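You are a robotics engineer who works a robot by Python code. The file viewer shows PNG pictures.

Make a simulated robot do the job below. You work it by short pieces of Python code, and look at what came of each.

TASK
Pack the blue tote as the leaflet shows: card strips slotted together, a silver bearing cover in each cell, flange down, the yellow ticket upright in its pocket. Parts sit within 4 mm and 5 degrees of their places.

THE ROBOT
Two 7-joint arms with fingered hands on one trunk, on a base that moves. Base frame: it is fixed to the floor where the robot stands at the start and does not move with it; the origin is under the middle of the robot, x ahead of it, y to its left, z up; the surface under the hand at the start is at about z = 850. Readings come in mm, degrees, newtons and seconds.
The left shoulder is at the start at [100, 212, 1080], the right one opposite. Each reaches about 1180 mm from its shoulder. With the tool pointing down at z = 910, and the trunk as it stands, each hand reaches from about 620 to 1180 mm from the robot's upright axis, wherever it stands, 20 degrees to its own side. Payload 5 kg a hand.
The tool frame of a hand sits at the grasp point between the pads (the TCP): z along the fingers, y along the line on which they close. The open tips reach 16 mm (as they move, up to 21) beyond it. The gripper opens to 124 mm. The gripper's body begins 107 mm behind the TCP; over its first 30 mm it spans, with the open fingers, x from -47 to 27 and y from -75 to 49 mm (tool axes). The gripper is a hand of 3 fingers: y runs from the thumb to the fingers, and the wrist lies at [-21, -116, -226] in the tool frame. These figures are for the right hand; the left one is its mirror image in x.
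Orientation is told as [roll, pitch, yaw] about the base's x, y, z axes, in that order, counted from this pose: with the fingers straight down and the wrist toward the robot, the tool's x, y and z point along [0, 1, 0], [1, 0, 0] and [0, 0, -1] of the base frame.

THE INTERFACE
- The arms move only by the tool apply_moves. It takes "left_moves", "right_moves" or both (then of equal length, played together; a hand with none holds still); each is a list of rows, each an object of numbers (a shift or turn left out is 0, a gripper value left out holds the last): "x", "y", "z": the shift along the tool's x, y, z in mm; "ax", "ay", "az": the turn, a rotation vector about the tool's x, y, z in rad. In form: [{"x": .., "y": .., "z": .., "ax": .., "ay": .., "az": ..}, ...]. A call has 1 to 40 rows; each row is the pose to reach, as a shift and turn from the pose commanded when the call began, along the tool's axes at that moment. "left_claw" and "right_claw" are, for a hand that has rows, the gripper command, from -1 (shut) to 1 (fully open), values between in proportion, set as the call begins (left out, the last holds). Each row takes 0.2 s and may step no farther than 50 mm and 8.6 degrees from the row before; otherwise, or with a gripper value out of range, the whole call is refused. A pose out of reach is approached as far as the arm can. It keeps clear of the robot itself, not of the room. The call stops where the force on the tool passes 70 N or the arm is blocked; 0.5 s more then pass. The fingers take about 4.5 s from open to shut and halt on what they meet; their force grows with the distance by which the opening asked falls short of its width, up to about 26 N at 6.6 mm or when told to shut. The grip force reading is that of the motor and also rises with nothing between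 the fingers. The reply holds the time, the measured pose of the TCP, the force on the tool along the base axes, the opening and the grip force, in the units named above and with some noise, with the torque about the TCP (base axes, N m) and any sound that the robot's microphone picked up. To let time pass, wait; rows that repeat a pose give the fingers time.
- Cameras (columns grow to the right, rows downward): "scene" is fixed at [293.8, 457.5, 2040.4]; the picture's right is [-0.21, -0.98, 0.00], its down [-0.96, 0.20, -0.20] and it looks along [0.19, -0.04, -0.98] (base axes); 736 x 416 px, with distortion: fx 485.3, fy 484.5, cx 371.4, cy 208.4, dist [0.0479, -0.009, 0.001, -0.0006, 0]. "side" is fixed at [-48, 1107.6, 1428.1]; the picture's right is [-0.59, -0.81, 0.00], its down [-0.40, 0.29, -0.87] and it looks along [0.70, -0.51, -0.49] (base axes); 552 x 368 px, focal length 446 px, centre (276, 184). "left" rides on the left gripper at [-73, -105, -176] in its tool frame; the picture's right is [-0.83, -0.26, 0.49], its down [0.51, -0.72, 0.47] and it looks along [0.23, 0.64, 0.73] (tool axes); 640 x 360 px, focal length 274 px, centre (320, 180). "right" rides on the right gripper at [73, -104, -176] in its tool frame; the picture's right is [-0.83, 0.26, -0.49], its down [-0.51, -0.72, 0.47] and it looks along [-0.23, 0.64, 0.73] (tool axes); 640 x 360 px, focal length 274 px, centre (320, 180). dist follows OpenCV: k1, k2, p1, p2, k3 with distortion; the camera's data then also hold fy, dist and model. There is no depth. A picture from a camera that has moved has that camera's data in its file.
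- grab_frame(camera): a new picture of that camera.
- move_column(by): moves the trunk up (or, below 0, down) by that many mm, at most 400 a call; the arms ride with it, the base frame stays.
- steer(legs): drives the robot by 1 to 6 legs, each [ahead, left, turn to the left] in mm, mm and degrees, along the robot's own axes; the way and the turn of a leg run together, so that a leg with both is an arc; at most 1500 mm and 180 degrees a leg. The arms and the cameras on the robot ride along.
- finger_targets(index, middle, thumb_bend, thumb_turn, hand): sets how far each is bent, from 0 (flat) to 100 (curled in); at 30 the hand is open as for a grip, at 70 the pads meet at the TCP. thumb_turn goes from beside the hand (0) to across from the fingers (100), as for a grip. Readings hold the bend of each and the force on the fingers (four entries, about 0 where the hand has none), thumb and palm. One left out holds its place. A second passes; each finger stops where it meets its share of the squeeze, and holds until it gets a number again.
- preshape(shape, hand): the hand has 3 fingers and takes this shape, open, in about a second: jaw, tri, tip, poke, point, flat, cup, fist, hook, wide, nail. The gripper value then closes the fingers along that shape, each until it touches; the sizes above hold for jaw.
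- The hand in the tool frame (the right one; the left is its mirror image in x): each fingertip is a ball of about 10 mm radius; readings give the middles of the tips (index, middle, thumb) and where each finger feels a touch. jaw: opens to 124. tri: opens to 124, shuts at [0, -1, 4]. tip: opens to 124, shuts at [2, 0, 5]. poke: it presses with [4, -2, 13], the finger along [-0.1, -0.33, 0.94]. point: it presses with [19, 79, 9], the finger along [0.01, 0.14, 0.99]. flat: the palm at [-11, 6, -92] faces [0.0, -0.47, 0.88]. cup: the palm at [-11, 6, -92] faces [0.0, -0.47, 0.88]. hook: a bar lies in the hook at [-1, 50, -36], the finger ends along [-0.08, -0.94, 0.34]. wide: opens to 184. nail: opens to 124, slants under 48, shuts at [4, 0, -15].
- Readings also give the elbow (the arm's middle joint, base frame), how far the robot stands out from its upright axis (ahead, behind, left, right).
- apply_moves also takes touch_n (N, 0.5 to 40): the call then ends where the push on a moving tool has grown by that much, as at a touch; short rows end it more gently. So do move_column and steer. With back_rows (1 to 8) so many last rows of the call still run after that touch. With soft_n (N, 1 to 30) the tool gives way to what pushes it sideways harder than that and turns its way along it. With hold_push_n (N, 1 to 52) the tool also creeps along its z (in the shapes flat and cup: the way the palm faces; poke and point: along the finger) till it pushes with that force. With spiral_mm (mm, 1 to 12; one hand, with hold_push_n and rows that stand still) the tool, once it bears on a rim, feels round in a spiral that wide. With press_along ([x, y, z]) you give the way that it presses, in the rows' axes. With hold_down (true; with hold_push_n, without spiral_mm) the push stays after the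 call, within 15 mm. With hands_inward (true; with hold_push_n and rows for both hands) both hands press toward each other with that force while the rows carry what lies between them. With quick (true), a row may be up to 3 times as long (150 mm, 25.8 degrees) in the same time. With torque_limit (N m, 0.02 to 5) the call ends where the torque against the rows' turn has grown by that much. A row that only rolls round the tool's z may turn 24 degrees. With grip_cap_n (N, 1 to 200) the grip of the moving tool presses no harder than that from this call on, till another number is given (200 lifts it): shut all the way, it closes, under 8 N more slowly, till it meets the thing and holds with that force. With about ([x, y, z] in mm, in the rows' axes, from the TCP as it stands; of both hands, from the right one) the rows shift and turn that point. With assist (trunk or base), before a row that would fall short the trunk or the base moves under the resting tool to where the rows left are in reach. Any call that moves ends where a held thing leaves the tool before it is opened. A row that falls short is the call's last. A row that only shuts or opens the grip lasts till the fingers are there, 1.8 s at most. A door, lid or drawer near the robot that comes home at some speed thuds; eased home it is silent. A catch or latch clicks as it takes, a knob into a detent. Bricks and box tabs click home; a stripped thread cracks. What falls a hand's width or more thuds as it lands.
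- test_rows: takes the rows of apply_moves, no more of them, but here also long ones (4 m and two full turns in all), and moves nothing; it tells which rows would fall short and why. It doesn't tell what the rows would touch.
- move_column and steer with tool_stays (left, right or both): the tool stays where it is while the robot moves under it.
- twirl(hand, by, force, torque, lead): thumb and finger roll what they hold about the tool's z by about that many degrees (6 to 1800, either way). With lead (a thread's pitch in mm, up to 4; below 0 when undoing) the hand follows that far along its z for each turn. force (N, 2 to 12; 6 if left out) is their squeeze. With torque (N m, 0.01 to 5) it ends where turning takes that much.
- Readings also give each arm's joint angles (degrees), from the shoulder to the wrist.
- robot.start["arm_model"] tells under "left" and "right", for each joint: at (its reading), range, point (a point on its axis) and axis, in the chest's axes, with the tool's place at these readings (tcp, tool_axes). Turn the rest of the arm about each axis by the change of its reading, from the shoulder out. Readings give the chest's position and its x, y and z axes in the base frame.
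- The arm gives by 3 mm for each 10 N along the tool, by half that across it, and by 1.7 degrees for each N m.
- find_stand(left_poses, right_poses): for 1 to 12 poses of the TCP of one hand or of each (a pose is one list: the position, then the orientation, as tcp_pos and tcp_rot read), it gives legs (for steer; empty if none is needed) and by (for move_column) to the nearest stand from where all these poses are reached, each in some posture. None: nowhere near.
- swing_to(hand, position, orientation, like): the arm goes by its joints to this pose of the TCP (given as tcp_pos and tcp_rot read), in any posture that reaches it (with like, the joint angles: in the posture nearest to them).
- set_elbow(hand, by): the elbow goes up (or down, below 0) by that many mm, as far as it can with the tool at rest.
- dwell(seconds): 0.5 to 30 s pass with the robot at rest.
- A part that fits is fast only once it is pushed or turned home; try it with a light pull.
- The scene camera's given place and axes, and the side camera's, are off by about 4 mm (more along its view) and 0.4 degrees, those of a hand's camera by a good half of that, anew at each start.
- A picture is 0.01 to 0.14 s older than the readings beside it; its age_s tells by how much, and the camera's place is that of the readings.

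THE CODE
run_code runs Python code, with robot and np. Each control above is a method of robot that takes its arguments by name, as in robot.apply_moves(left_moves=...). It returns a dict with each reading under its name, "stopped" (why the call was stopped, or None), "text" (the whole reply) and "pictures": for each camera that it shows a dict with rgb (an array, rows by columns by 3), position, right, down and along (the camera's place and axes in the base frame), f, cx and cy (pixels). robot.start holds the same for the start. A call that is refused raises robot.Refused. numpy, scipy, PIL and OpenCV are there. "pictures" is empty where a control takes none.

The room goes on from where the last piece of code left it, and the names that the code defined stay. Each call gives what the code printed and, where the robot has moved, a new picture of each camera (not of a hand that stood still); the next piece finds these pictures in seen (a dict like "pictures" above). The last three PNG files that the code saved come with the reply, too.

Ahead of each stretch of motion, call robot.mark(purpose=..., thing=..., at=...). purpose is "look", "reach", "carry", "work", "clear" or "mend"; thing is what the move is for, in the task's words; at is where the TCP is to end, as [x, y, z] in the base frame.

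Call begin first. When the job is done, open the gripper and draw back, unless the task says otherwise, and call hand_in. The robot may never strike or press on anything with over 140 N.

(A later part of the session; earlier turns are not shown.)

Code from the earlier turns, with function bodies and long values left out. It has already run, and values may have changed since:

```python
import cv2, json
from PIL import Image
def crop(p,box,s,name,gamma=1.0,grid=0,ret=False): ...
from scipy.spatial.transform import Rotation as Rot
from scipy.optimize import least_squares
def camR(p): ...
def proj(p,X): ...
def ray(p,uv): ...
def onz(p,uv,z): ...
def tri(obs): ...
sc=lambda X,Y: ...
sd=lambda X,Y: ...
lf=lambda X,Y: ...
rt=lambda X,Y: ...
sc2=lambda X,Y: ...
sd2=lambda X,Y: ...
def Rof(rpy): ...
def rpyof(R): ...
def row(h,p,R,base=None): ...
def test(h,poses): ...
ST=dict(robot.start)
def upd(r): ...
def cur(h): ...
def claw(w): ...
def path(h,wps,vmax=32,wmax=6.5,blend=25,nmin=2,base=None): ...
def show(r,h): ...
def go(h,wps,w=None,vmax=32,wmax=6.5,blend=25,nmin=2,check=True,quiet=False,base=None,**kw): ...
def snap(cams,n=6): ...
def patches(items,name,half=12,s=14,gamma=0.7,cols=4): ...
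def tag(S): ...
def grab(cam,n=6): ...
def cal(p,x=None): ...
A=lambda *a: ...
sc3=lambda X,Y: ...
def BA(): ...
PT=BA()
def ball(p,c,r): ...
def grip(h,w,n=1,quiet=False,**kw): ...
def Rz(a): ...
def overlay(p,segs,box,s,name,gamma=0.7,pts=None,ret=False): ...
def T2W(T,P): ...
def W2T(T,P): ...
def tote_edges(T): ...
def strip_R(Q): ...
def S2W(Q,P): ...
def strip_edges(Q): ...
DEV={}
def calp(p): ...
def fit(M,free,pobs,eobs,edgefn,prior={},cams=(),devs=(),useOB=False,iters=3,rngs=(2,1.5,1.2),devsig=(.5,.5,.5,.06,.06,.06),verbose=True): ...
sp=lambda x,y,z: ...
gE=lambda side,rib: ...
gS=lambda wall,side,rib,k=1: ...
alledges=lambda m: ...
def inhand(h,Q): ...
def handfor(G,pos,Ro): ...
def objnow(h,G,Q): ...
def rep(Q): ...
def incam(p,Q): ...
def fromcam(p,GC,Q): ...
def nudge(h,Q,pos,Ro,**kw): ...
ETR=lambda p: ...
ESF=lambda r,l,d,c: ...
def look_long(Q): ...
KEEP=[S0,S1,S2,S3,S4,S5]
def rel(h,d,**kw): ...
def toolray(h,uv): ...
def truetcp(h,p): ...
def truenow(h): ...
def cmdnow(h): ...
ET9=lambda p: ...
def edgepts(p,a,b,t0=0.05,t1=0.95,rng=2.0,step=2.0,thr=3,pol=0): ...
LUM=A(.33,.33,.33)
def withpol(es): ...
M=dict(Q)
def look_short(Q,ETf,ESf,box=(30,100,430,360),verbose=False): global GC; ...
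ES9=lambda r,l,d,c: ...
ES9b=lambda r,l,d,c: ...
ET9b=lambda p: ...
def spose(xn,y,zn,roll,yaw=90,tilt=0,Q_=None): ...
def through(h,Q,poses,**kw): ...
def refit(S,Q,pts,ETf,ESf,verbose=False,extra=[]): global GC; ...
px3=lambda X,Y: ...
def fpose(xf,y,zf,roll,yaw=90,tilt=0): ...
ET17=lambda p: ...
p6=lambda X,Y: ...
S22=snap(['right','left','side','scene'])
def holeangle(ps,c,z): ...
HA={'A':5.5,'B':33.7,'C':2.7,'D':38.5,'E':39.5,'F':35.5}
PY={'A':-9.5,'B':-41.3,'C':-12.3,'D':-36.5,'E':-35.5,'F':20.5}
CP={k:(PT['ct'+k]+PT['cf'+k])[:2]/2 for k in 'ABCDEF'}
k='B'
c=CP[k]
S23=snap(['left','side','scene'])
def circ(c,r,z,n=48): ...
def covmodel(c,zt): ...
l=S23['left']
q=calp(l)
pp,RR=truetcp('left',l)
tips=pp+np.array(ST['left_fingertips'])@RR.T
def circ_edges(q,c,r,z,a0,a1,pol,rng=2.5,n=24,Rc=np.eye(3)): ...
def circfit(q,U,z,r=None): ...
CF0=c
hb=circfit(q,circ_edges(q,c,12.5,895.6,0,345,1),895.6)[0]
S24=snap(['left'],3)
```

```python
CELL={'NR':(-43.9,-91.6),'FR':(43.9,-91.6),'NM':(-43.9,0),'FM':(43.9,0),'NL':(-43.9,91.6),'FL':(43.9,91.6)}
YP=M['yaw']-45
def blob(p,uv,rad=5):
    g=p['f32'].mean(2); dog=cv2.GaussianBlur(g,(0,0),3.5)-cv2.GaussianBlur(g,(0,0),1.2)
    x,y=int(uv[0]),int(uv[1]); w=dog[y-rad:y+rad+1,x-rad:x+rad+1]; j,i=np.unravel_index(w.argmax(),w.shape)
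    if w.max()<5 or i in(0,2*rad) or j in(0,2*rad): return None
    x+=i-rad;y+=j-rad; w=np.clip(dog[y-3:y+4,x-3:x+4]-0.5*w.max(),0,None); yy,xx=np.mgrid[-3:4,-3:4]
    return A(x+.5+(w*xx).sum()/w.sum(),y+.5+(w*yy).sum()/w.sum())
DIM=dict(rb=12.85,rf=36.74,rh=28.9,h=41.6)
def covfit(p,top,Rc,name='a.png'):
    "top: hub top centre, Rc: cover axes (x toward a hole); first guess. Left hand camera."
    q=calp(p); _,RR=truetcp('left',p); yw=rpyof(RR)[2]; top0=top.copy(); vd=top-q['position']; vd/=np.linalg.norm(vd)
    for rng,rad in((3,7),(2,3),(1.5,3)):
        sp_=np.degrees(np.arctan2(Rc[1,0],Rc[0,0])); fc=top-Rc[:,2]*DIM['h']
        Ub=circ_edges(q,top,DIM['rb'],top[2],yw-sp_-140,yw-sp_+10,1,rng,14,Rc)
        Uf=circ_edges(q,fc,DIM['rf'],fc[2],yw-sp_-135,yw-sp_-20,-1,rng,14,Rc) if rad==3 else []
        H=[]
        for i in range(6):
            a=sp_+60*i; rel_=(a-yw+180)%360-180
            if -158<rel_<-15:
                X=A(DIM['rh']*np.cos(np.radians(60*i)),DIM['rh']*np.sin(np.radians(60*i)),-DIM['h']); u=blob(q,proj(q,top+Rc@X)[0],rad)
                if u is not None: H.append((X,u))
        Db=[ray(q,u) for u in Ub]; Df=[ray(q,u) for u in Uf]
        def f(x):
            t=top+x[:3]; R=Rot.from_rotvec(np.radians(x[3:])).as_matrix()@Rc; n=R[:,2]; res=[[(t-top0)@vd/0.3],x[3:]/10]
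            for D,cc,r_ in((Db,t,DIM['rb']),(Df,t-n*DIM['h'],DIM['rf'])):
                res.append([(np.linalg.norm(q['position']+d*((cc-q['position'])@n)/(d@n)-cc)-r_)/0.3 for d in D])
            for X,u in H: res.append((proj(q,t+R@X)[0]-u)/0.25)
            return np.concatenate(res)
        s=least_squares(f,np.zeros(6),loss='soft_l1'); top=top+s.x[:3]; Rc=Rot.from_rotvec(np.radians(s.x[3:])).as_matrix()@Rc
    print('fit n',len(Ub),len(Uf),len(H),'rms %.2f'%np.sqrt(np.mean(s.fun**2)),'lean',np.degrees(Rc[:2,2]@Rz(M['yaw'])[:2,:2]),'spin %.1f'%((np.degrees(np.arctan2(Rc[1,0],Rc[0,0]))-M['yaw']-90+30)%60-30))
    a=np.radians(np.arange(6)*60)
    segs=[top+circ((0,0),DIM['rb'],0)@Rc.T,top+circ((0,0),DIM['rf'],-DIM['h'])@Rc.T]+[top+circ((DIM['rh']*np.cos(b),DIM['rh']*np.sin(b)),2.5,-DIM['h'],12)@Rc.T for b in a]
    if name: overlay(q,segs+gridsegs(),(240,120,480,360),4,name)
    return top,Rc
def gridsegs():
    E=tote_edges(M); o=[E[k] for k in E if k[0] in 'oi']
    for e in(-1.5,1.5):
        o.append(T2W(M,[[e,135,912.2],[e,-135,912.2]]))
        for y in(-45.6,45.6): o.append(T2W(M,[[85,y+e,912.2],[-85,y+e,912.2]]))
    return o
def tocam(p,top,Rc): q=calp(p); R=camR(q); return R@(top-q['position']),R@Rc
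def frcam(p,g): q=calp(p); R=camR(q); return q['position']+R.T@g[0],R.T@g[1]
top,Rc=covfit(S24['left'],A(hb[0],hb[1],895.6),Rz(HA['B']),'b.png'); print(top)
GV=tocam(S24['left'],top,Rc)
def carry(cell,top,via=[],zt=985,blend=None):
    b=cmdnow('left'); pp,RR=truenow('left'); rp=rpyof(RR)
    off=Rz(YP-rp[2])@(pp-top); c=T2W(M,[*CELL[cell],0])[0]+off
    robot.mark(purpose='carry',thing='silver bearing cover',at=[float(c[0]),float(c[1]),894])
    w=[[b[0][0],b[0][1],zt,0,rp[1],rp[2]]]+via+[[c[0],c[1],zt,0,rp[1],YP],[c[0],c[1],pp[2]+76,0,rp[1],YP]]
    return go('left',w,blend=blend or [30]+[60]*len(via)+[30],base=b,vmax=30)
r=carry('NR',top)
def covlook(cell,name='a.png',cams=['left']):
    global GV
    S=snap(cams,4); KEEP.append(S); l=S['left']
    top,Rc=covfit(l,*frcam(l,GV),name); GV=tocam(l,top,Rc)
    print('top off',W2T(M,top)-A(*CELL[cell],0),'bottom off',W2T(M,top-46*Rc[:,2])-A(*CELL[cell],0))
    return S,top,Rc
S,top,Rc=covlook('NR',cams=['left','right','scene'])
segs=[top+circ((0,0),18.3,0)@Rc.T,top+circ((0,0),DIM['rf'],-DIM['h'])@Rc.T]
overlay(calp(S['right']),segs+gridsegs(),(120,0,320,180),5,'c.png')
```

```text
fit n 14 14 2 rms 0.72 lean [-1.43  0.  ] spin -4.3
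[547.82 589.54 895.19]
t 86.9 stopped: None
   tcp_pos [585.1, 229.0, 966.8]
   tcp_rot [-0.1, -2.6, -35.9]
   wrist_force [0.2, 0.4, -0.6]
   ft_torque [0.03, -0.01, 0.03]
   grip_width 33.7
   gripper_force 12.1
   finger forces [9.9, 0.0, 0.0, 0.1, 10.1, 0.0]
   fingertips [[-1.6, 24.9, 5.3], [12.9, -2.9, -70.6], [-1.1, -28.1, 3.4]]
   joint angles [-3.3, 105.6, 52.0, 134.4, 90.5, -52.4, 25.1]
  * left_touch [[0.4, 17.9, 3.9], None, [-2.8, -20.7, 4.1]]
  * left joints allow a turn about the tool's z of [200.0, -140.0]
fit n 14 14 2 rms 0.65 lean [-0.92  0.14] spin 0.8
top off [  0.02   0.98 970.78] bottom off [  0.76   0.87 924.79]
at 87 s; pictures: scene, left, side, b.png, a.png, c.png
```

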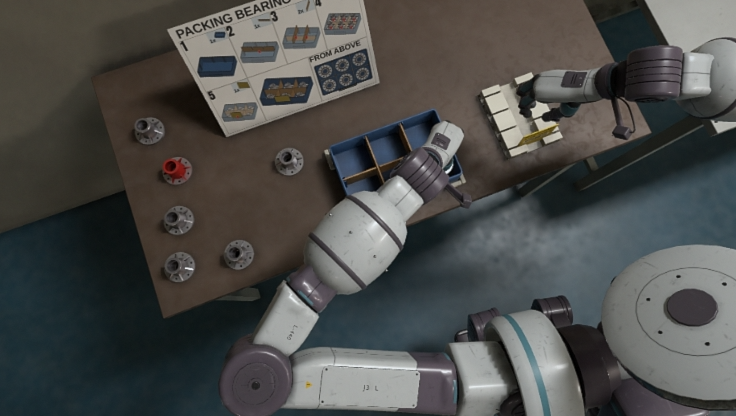

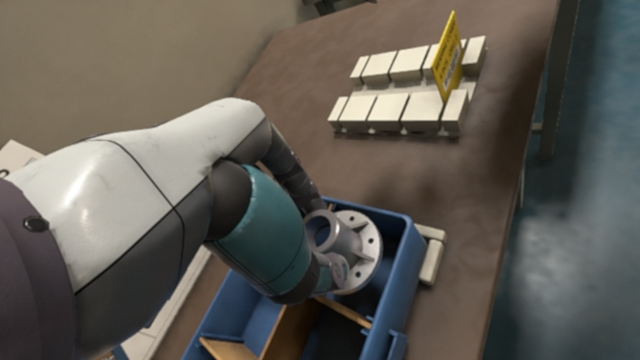

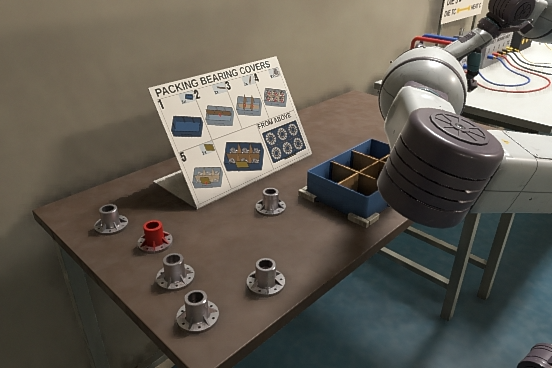

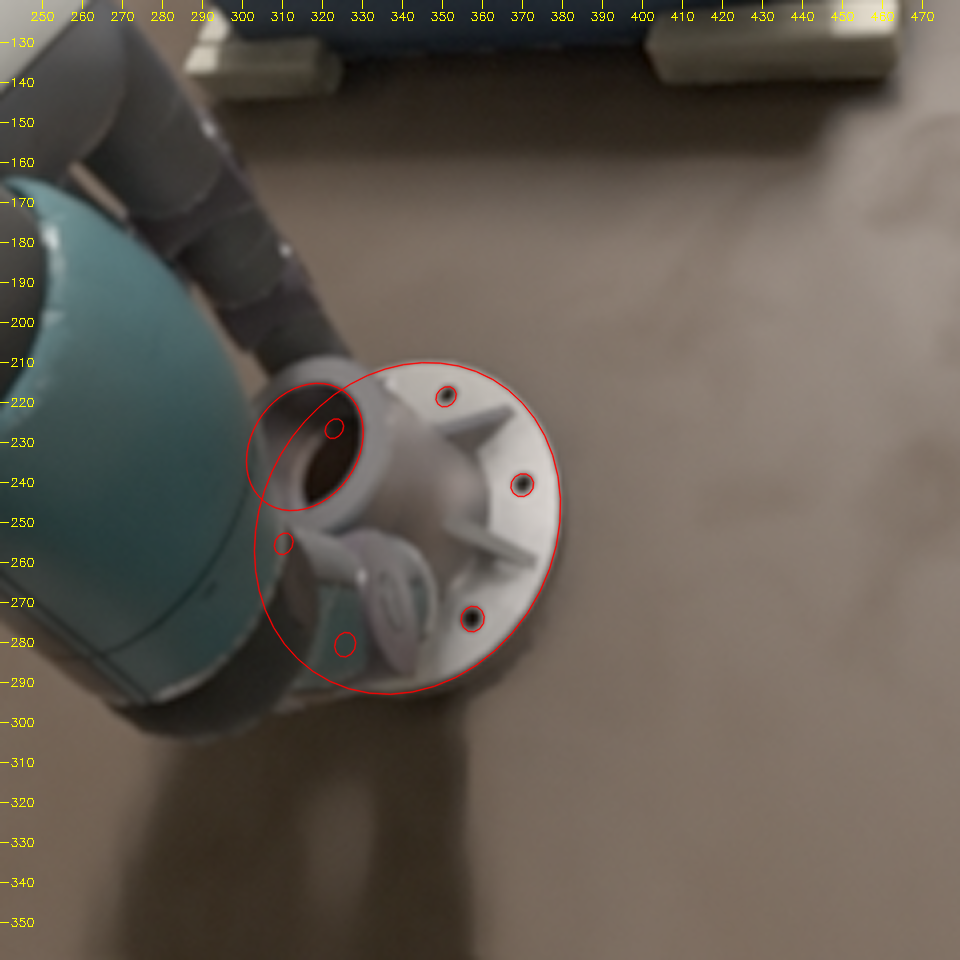

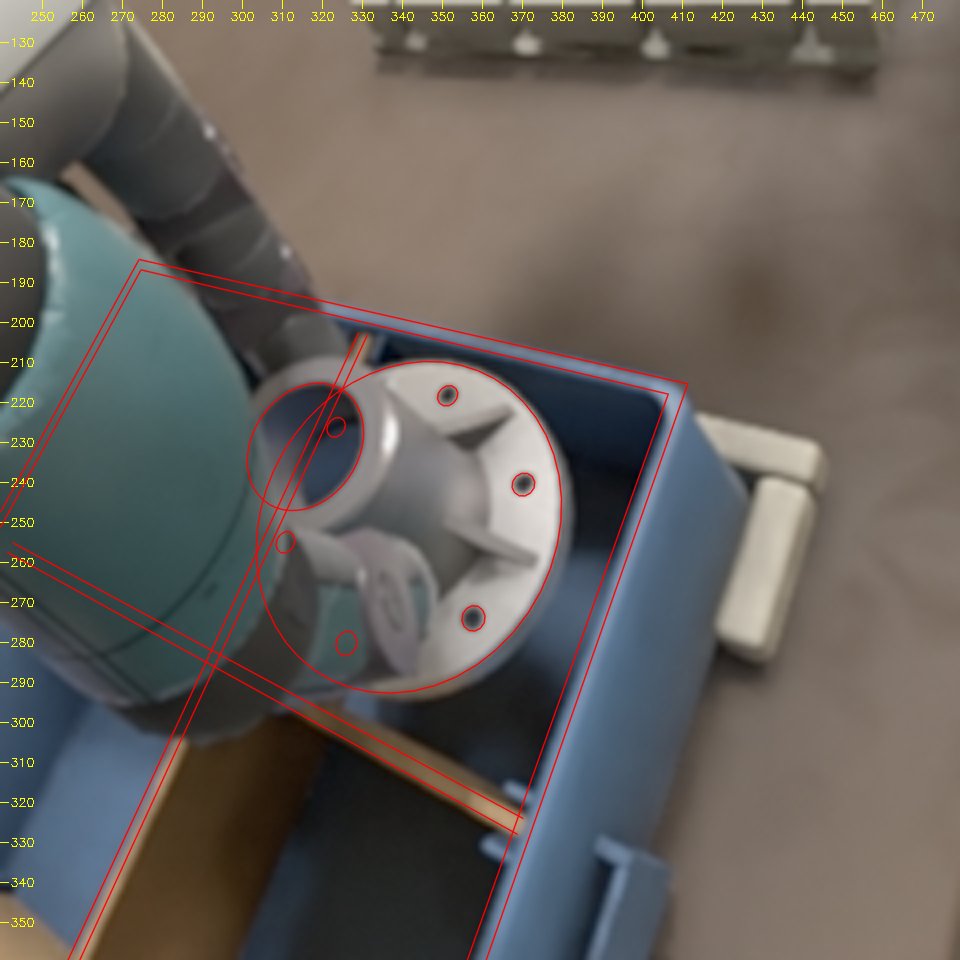

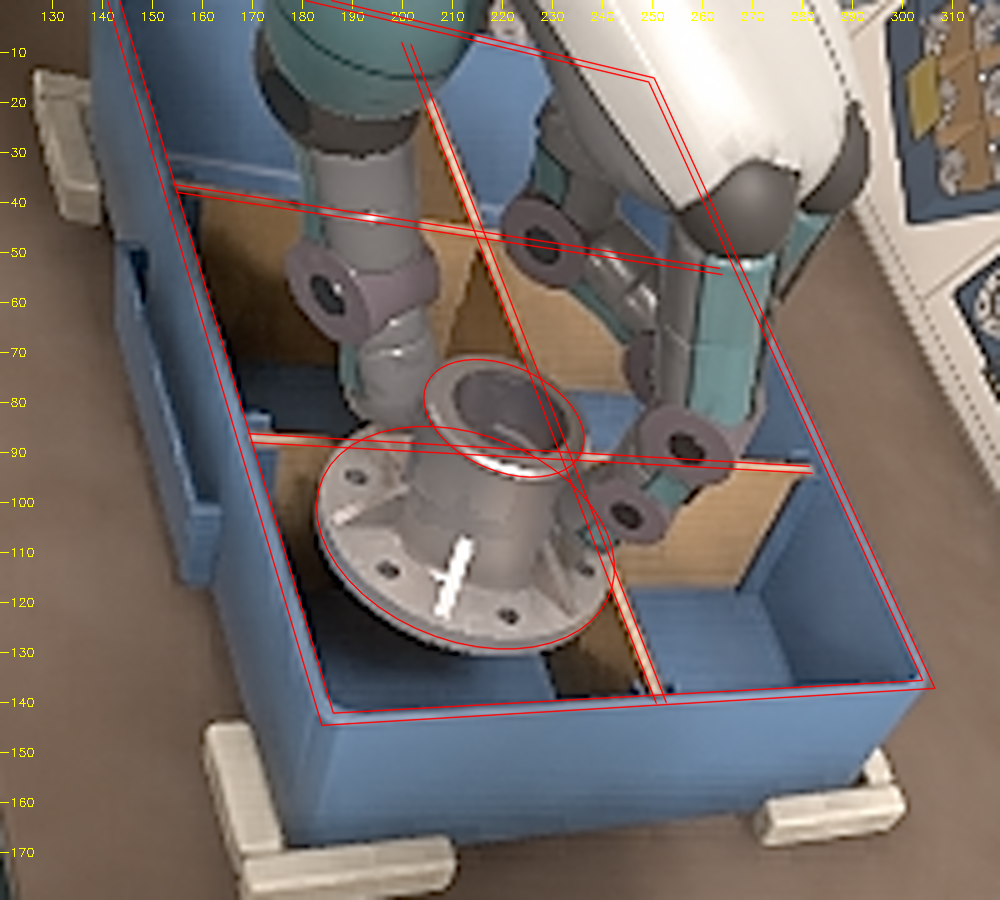

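```python
def lower(cell,top,Rc,gain=0.7):
    mid=top-30*Rc[:,2]; d=(T2W(M,[*CELL[cell],0])[0]-mid)*gain; dz=896.0-top[2]
    return rel('left',[[d[0],d[1],dz*0.4],[d[0],d[1],dz]],vmax=5,blend=5,touch_n=3)
r=lower('NR',top,Rc)
S,top,Rc=covlook('NR',cams=['left','right'])
crop(S['right'],(140,20,320,180),6,'c.png',0.7,10)
```

```text
t 91.4 stopped: stopped in row 18 (left hand): the force on the tool changed by as much as was asked; the commanded pose now lies on the row's line, as far along as the tool got
   tcp_pos [585.4, 227.2, 892.6]
   tcp_rot [-0.2, -2.7, -35.9]
   wrist_force [0.5, 0.6, 0.0]
   ft_torque [-0.03, 0.0, -0.03]
   grip_width 33.5
   gripper_force 12.6
   finger forces [10.0, 0.0, 0.1, 0.0, 11.0, 0.0]
   fingertips [[-1.6, 24.9, 5.3], [12.9, -2.9, -70.6], [-1.1, -28.1, 3.4]]
   joint angles [-8.5, 105.4, 46.7, 136.3, 79.5, -46.1, 29.4]
  * left_touch [[-0.2, 18.0, 5.0], None, [-1.5, -20.0, 4.1]]
  * left joints allow a turn about the tool's z of [210.0, -130.0]
  * stopped in row 18 (left hand) the force on the tool changed by as much as was asked; the commanded pose now lies on the row's line, as far along as the tool got
fit n 14 4 1 rms 0.39 lean [-1.2  -0.31] spin -9.8
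top off [ -0.54  -0.94 898.34] bottom off [  0.42  -0.69 852.35]
at 91 s; pictures: scene, left, side, a.png, c.png
```

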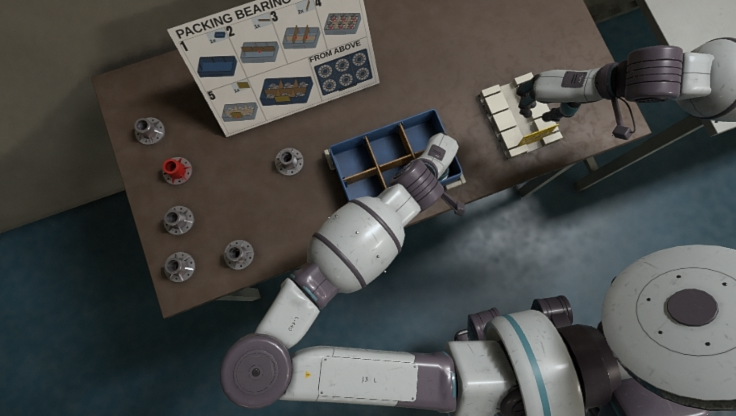

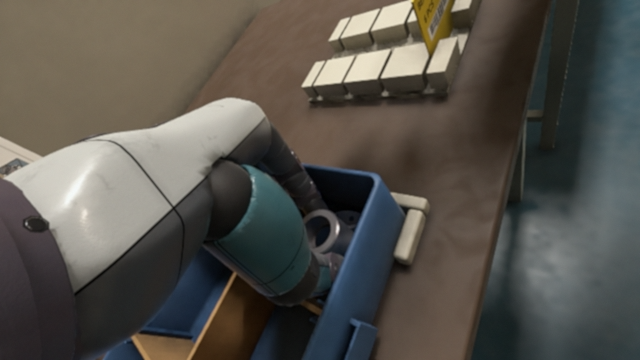

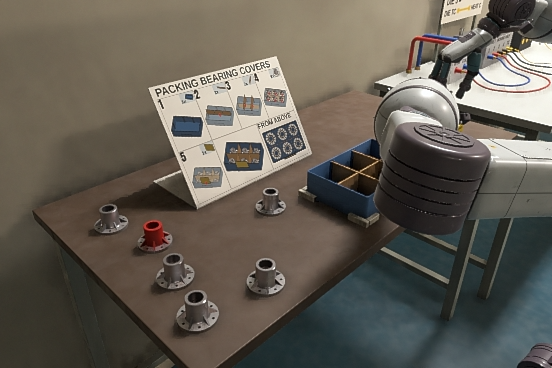

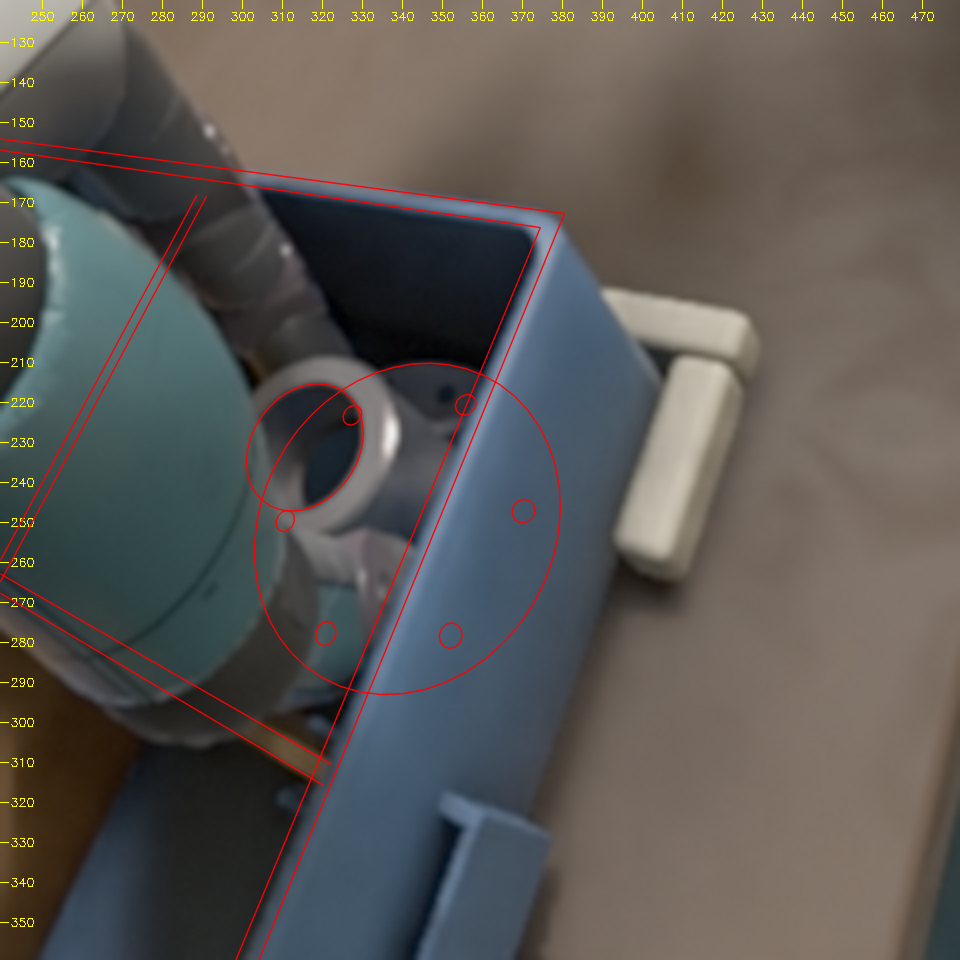

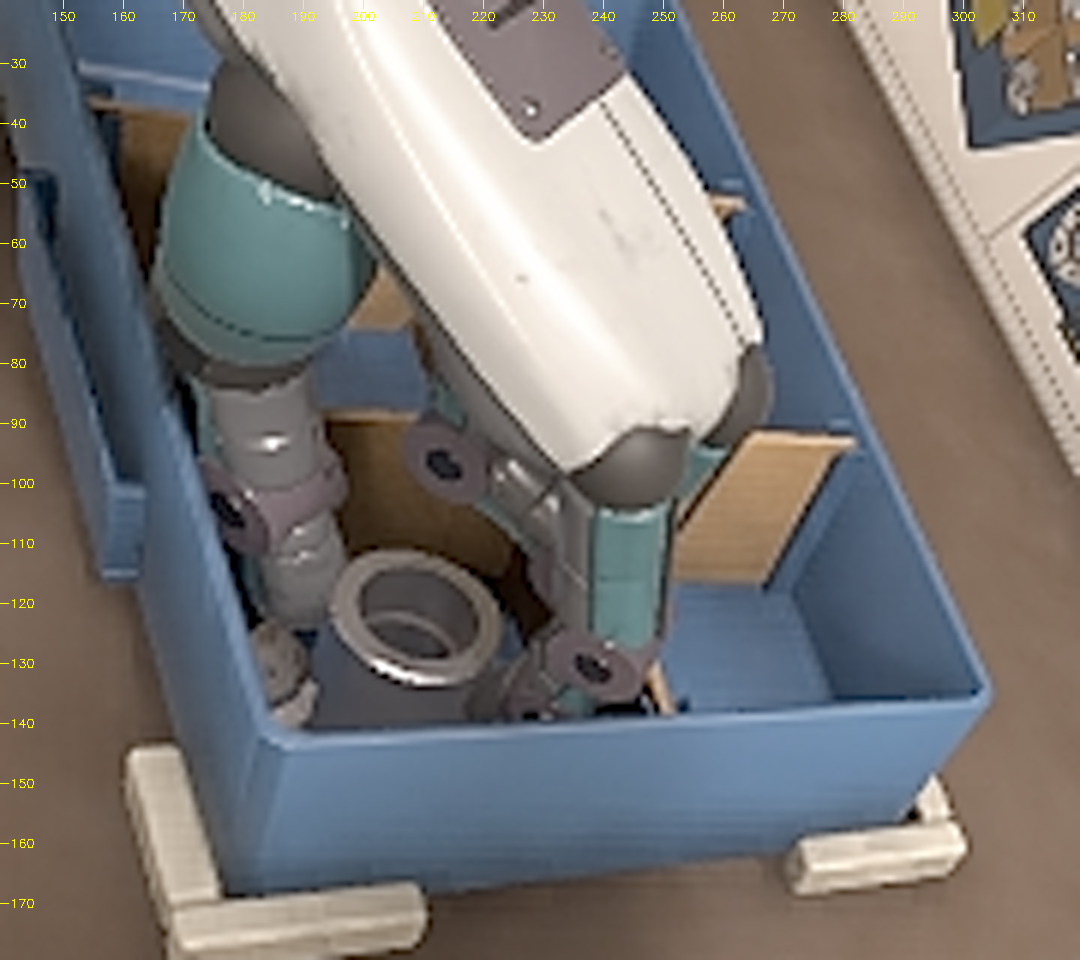

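```python
def release():
    p=cur('left')[0]; robot.mark(purpose='clear',thing='silver bearing cover',at=[float(v) for v in p])
    r=grip('left',43,quiet=True); print('open',r['left_grip_width'],r['left_finger forces'],r['left_fingertips'],r['left_wrist_force'],r.get('left_touch')); return r
def reachcov(k,via=[],pitch=-3,zt=965,**kw):
    c=CP[k]; robot.mark(purpose='reach',thing='silver bearing cover',at=[float(c[0]),float(c[1]),891])
    b=cmdnow('left'); rp=rpyof(b[1])
    r=go('left',[[b[0][0],b[0][1],zt+10,*rp]]+via+[[c[0],c[1],zt,0,pitch,PY[k]],[c[0],c[1],922,0,pitch,PY[k]]],blend=[38]+[60]*len(via)+[30],base=b,vmax=32,**kw)
    return r
def hublook(k):
    global CF0
    S=snap(['left','right','scene'],4); KEEP.append(S); l=S['left']; q=calp(l); pp,RR=truetcp('left',l); c=CP[k]; yw=rpyof(RR)[2]
    for rng in(3.5,2):
        CF0=c; x,e=circfit(q,circ_edges(q,c,12.85,895.6,yw-150,yw+130,1,rng),895.6); c=x[:2]
    print('bore',x,e,'was',CP[k],'in hand',Rof([0,0,yw]).T@(A(c[0],c[1],895.6)-pp))
    overlay(q,covmodel(c,895.6),(240,170,420,330),5,'a.png')
    return S,c
def cellcheck(S,name='b.png'):
    segs=[circ(T2W(M,[*v,0])[0],12.85,898.4) for v in CELL.values()]
    Image.fromarray(np.hstack([overlay(calp(S['right']),segs,(140,0,320,175),4,None,ret=True),overlay(calp(S['scene']),segs,(320,95,470,235),5,None,ret=True)])).save(name)
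r=release()
if max(r['left_finger forces'])<1:
    r=reachcov('A'); S,hb=hublook('A'); cellcheck(S)
```

```text
open 41.7 [1.4, 0.0, 0.0, 0.0, 6.3, 0.0] [[-2.2, 28.6, 5.7], [12.9, -2.9, -70.6], [0.3, -30.8, 2.9]] [5.0, -1.6, -0.2] [[-7.6, 50.5, -24.1], None, [-4.6, -52.1, -27.3]]
at 93 s; pictures: scene, left, side
```

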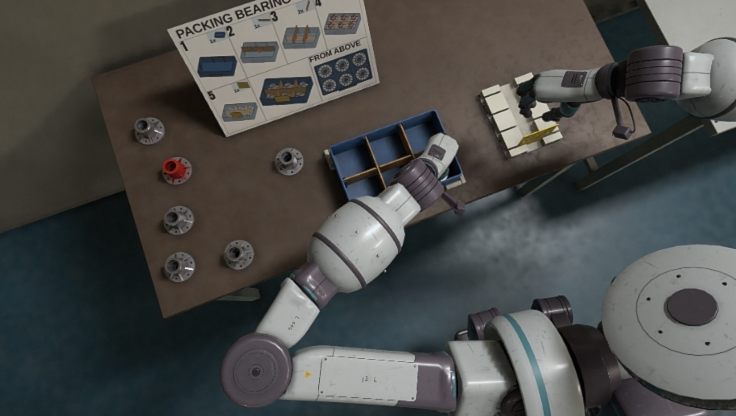

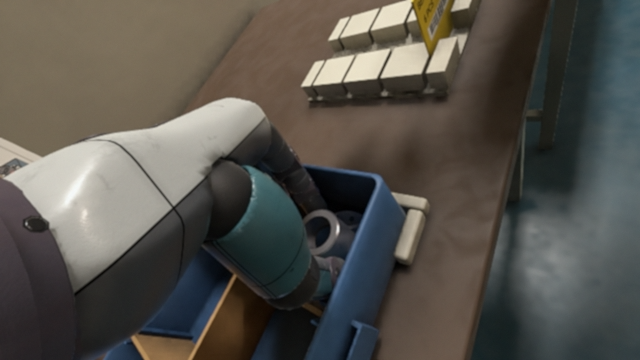

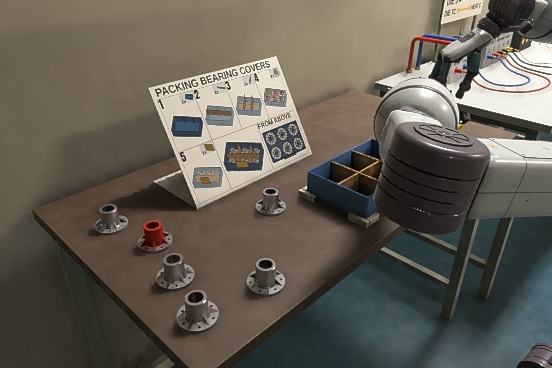

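```python
PITCH={'FR':-4,'NM':-1,'FM':-4,'NL':0,'FL':-2}
YP=M['yaw']-46.5
r=reachcov('A',pitch=PITCH['FR']); S,hb=hublook('A'); cellcheck(S)
```

```text
t 96.8 stopped: None
   tcp_pos [678.2, 583.2, 920.1]
   tcp_rot [-0.1, -4.1, -9.5]
   wrist_force [0.0, 0.5, -0.1]
   ft_torque [0.02, 0.02, 0.02]
   grip_width 43.8
   gripper_force 0.0
   finger forces [0.1, 0.1, 0.0, 0.0, 0.0, 0.0]
   fingertips [[-0.9, 30.9, 4.9], [13.0, -3.9, -56.7], [0.1, -32.9, 4.5]]
   joint angles [4.7, 86.7, 42.1, 105.3, 87.1, -59.4, 4.3]
  * left joints allow a turn about the tool's z of [170.0, -160.0]
bore [680.95 582.88  12.94] 0.05417563775127476 was [681.64 583.25] in hand [ 0.27  1.53 26.06]
at 97 s; pictures: scene, left, side, a.png, b.png
```

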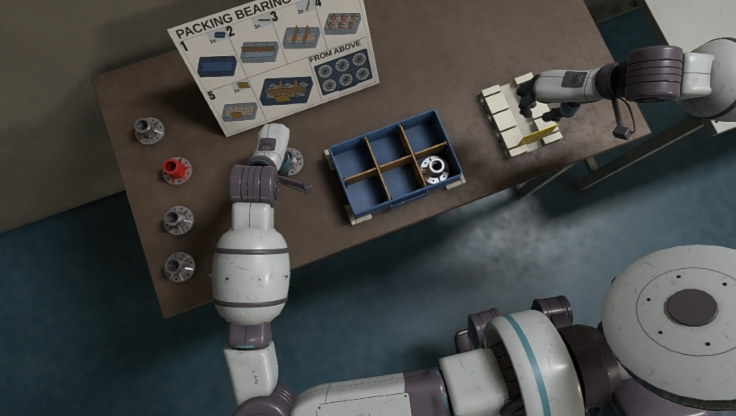

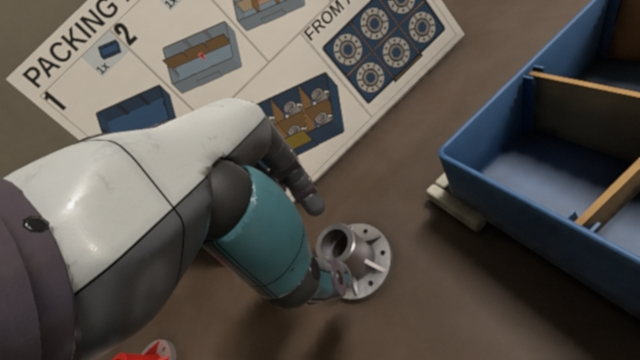

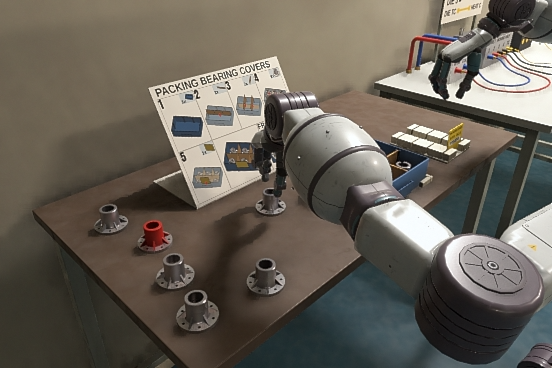

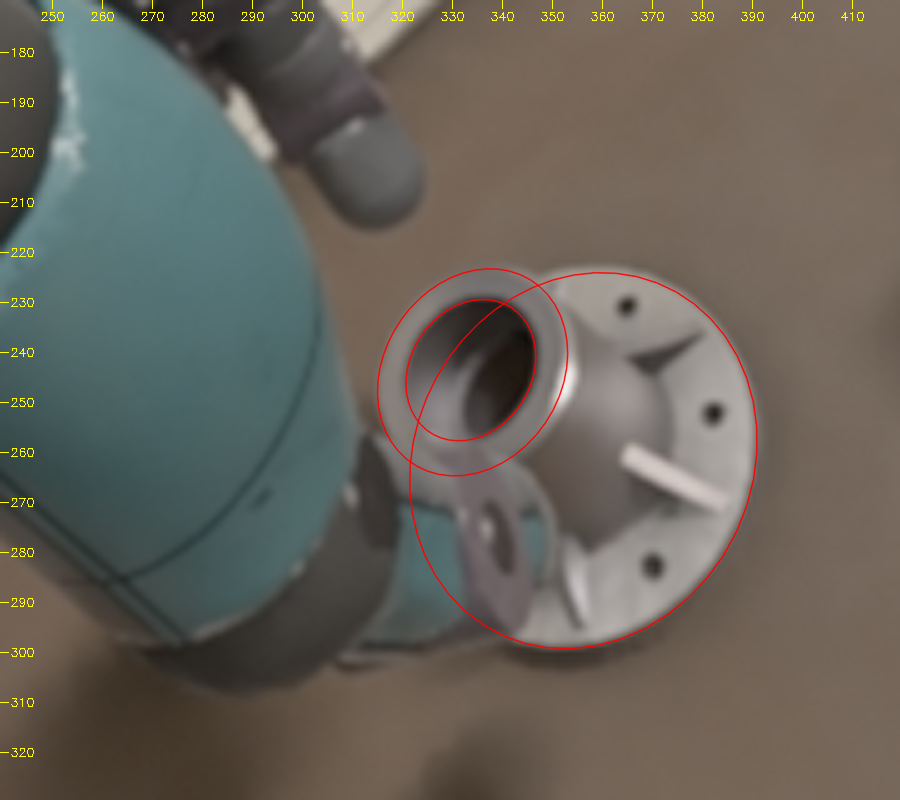

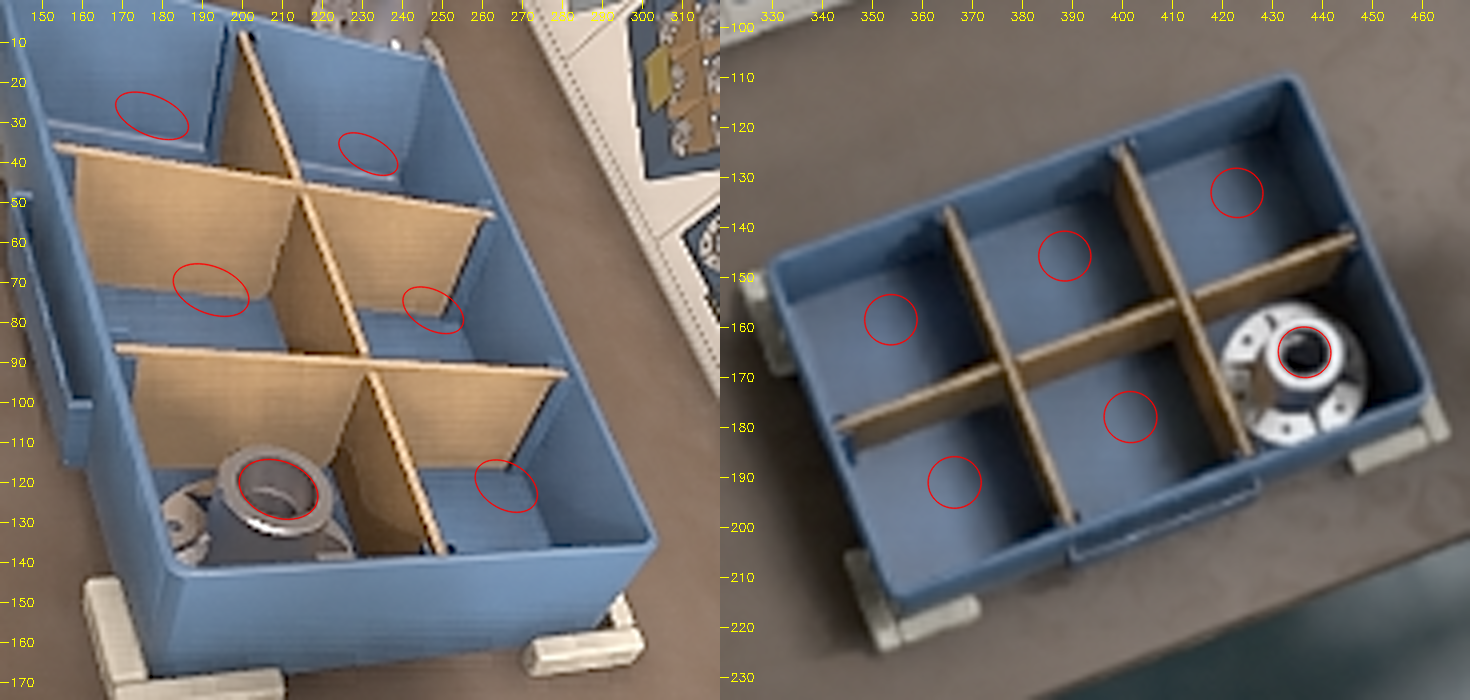

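```python
M0=dict(M)
def totefit_raw(S):
    p,c=S['right'],S['scene']
    es=withpol([(p,'oF',.1,.95),(p,'iF',.1,.95),(p,'iR',.05,.2),(p,'iR',.6,.95),(p,'oR',.05,.95),(c,'oF',.05,.95),(c,'oR',.05,.95),(c,'iR',.05,.4),(c,'iR',.6,.95),(c,'oL',.3,.7)])
    m=fit(dict(M),['cx','cy','yaw'],[],es,tote_edges,rngs=(2,1.5,1.2),verbose=False); return A(m['cx'],m['cy'],m['yaw'])
T0=totefit_raw(S22)
def totefit(S):
    d=totefit_raw(S)-T0; print('tote shift',d,S['right']['position']-S22['right']['position'])
    M.update(cx=M0['cx']+d[0],cy=M0['cy']+d[1],yaw=M0['yaw']+d[2])
totefit(S)
def pick(k,hb,z=892.0):
    global GV
    pp,RR=truenow('left'); Ry=Rof([0,0,rpyof(RR)[2]]); d=A(hb[0],hb[1],z)-Ry@A(-0.8,-1.2,0)-pp; d[:2]*=0.7
    r=rel('left',[[d[0],d[1],d[2]*0.4],d],w=54,vmax=9,blend=5,quiet=True)
    pp,RR=truenow('left'); print('at',pp,'hub in hand',Ry.T@(A(hb[0],hb[1],895.6)-pp))
    r=grip('left',0,1,quiet=True); print('grip',r['left_grip_width'],r['left_finger forces'],r['left_fingertips'],r.get('left_touch'))
    l=grab('left',3); KEEP.append(l)
    top,Rc=covfit(l,A(hb[0],hb[1],895.6),Rz(HA[k]),None); GV=tocam(l,top,Rc)
    assert 32<r['left_grip_width']<37 and r['left_finger forces'][0]>6
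    return top,Rc
top,Rc=pick('A',hb)
r=carry('FR',top)
S,top,Rc=covlook('FR',cams=['left','right'])
def rview(S,top,Rc):
    overlay(calp(S['right']),[top+circ((0,0),18.3,0)@Rc.T,top+circ((0,0),DIM['rf'],-DIM['h'])@Rc.T]+gridsegs(),(120,0,340,180),4,'c.png')
rview(S,top,Rc)
```

```text
{'cx': '613.42+-0.24', 'cy': '324.31+-0.20', 'yaw': '9.31+-0.14'}
{'cx': '611.86+-0.24', 'cy': '324.95+-0.18', 'yaw': '9.24+-0.13'}
tote shift [-1.55  0.65 -0.07] [ 0.05  0.1  -0.  ]
at [681.66 582.63 892.95] hub in hand [ 0.13 -0.74 -2.65]
grip 32.7 [10.0, 0.1, 0.1, 0.0, 10.1, 0.0] [[-2.4, 24.3, 5.0], [12.5, -4.4, -64.0], [-0.4, -27.2, 2.8]] [[-1.4, 17.1, 3.8], None, [1.2, -19.2, 3.8]]
fit n 14 14 2 rms 0.79 lean [-1.26 -0.73] spin 23.6
t 104.1 stopped: None
   tcp_pos [670.5, 244.9, 969.6]
   tcp_rot [0.0, -4.4, -37.1]
   wrist_force [0.1, -0.2, -1.7]
   ft_torque [0.02, 0.01, 0.03]
   grip_width 32.6
   gripper_force 12.1
   finger forces [9.9, 0.0, 0.0, 0.0, 9.9, 0.0]
   fingertips [[-2.4, 24.3, 5.0], [12.3, -3.3, -70.8], [-0.9, -27.0, 3.1]]
   joint angles [-6.1, 112.0, 50.0, 122.5, 96.0, -45.2, 15.3]
  * left_touch [[-1.9, 16.7, 4.2], None, [0.2, -18.8, 3.4]]
  * left joints allow a turn about the tool's z of [190.0, -150.0]
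fit n 14 14 2 rms 0.66 lean [-1.69  0.87] spin -3.4
top off [  1.59   1.99 970.44] bottom off [  2.95   1.29 924.46]
at 104 s; pictures: scene, left, side, a.png, c.png
```

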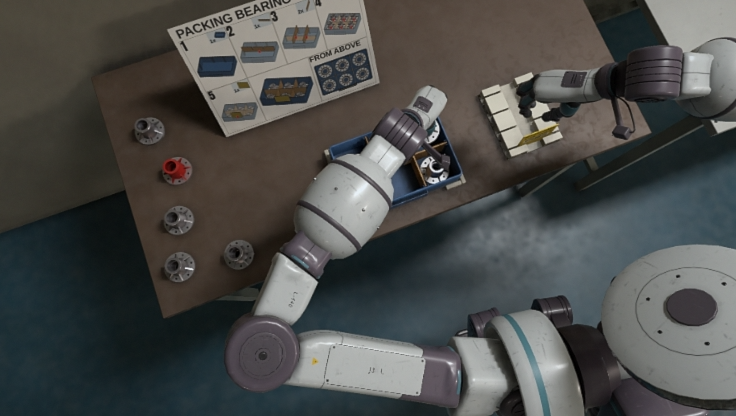

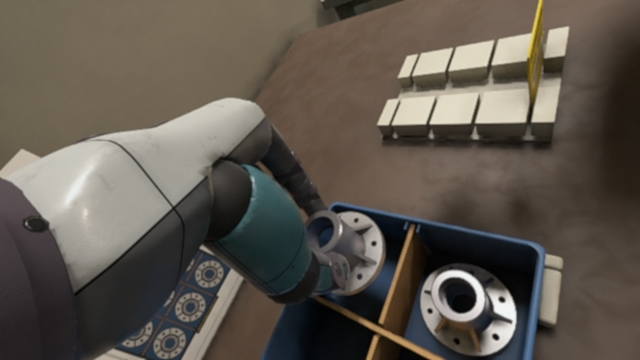

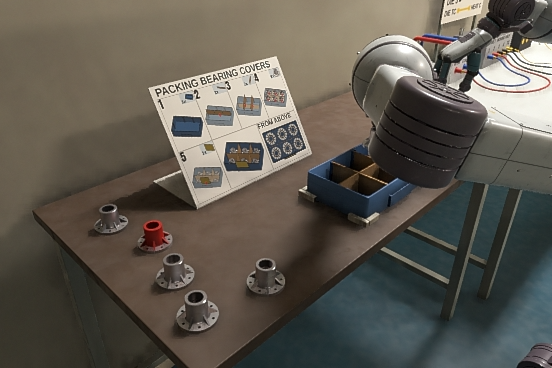

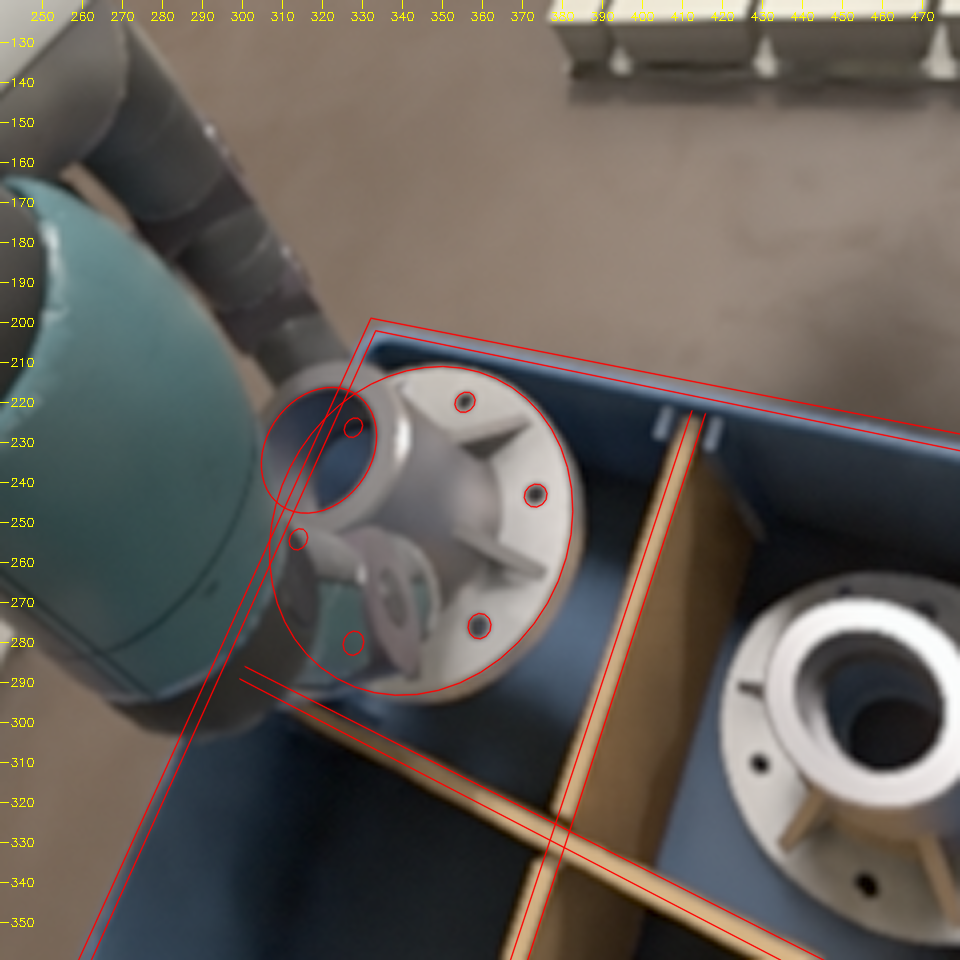

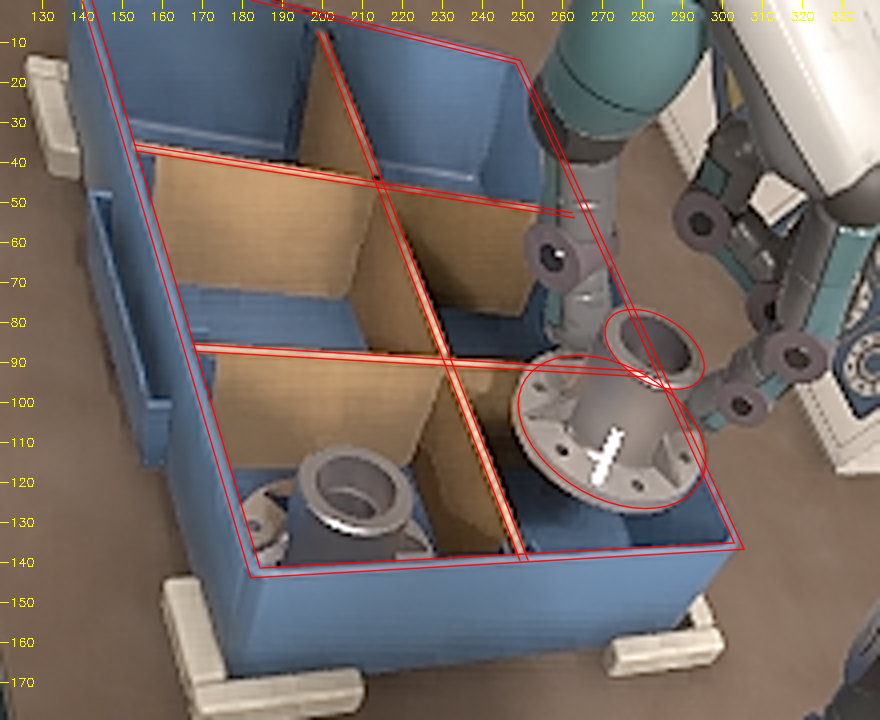

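```python
HP=np.array([(-5,85),(262,85),(335,195),(385,205),(397,250),(385,290),(350,316),(250,316),(-5,400)],np.float32)
def tie_left(l):
    q=calp(l); E=tote_edges(M); es=[]
    for nm in ['iN','iR','iF','iL','oF','oR']:
        a,b=E[nm]; ts=np.linspace(.06,.94,45); U=proj(q,a+(b-a)*ts[:,None]); dep=(a+(b-a)*ts[:,None]-q['position'])@q['along']
        ok=[d>50 and 4<u[0]<636 and 4<u[1]<356 and cv2.pointPolygonTest(HP,(float(u[0]),float(u[1])),False)<0 for u,d in zip(U,dep)]
        i=0
        while i<45:
            j=i
            while j<45 and ok[j]: j+=1
            if j-i>3: es.append((l,nm,ts[i],ts[j-1]))
            i=j+1
    fit(dict(M),[],[],withpol(es),tote_edges,devs=[l],rngs=(2.5,1.6,1.2),devsig=(1,1,.7,.06,.06,.06),verbose=False); print('dev',DEV[id(l)],[e[1] for e in es])
def covlook(cell,name='a.png',cams=['left','right'],S=None,refit=True):
    global GV
    if S is None: S=snap(cams,4); KEEP.append(S)
    l=S['left']; tie_left(l)
    top,Rc=frcam(l,GV)
    if refit: top,Rc=covfit(l,top,Rc,name); GV=tocam(l,top,Rc)
    else: overlay(calp(l),[top+circ((0,0),DIM['rb'],0)@Rc.T]+gridsegs(),(240,120,480,360),3,name)
    print('top off',W2T(M,top)-A(*CELL[cell],0),'bottom off',W2T(M,top-46*Rc[:,2])-A(*CELL[cell],0))
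    return S,top,Rc
def placed(p,cell,z=898.4):
    global CF0
    q=calp(p); c=T2W(M,[*CELL[cell],0])[0][:2]
    for rng in(4,2):
        CF0=c; x,e=circfit(q,circ_edges(q,c,12.85,z,0,345,1,rng),z); c=x[:2]
    print(cell,'off',W2T(M,[*c,0])[:2]-CELL[cell],'r %.2f err %.2f'%(x[2],e))
S,top,Rc=covlook('FR',S=S,name=None); placed(S['left'],'NR')
def lower(cell,top,Rc,gain=0.65):
    mid=top-15*Rc[:,2]; d=(T2W(M,[*CELL[cell],0])[0]-mid); n=np.linalg.norm(d[:2]); d*=max(gain,1-0.8/max(n,1e-3)); dz=896.0-top[2]
    r=rel('left',[[d[0],d[1],dz*(0.3 if n<3 else 0.1)],[d[0],d[1],dz]],vmax=5,blend=5,touch_n=3,quiet=True)
    print(r['stopped'],r['left_tcp_pos'],r['left_wrist_force'],r['left_finger forces'],r.get('left_touch')); return r
r=lower('FR',top,Rc)
S,top,Rc=covlook('FR',refit=False)
```

```text
{}
dev [ 0.25 -1.65 -1.89 -0.02 -0.02 -0.02] ['iN', 'iR', 'iF', 'oF', 'oR']
fit n 14 14 2 rms 0.64 lean [-1.67  0.88] spin -3.5
top off [  0.43   1.02 972.35] bottom off [  1.77   0.31 926.37]
NR off [ 1.32 -0.71] r 12.93 err 0.05
stopped in row 18 (left hand): the force on the tool changed by as much as was asked; the commanded pose now lies on the row's line, as far along as the tool got [670.1, 242.1, 896.3] [1.2, 0.0, 1.0] [10.6, 0.0, 0.1, 0.0, 10.7, 0.0] [[-2.1, 17.6, 4.0], None, [-0.1, -19.3, 4.6]]
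{}
dev [-0.56 -0.4   0.03 -0.03 -0.01 -0.03] ['iN', 'iR', 'oR']
top off [  0.09  -1.   896.9 ] bottom off [  1.49  -1.86 850.93]
at 108 s; pictures: scene, left, side, a.png
```

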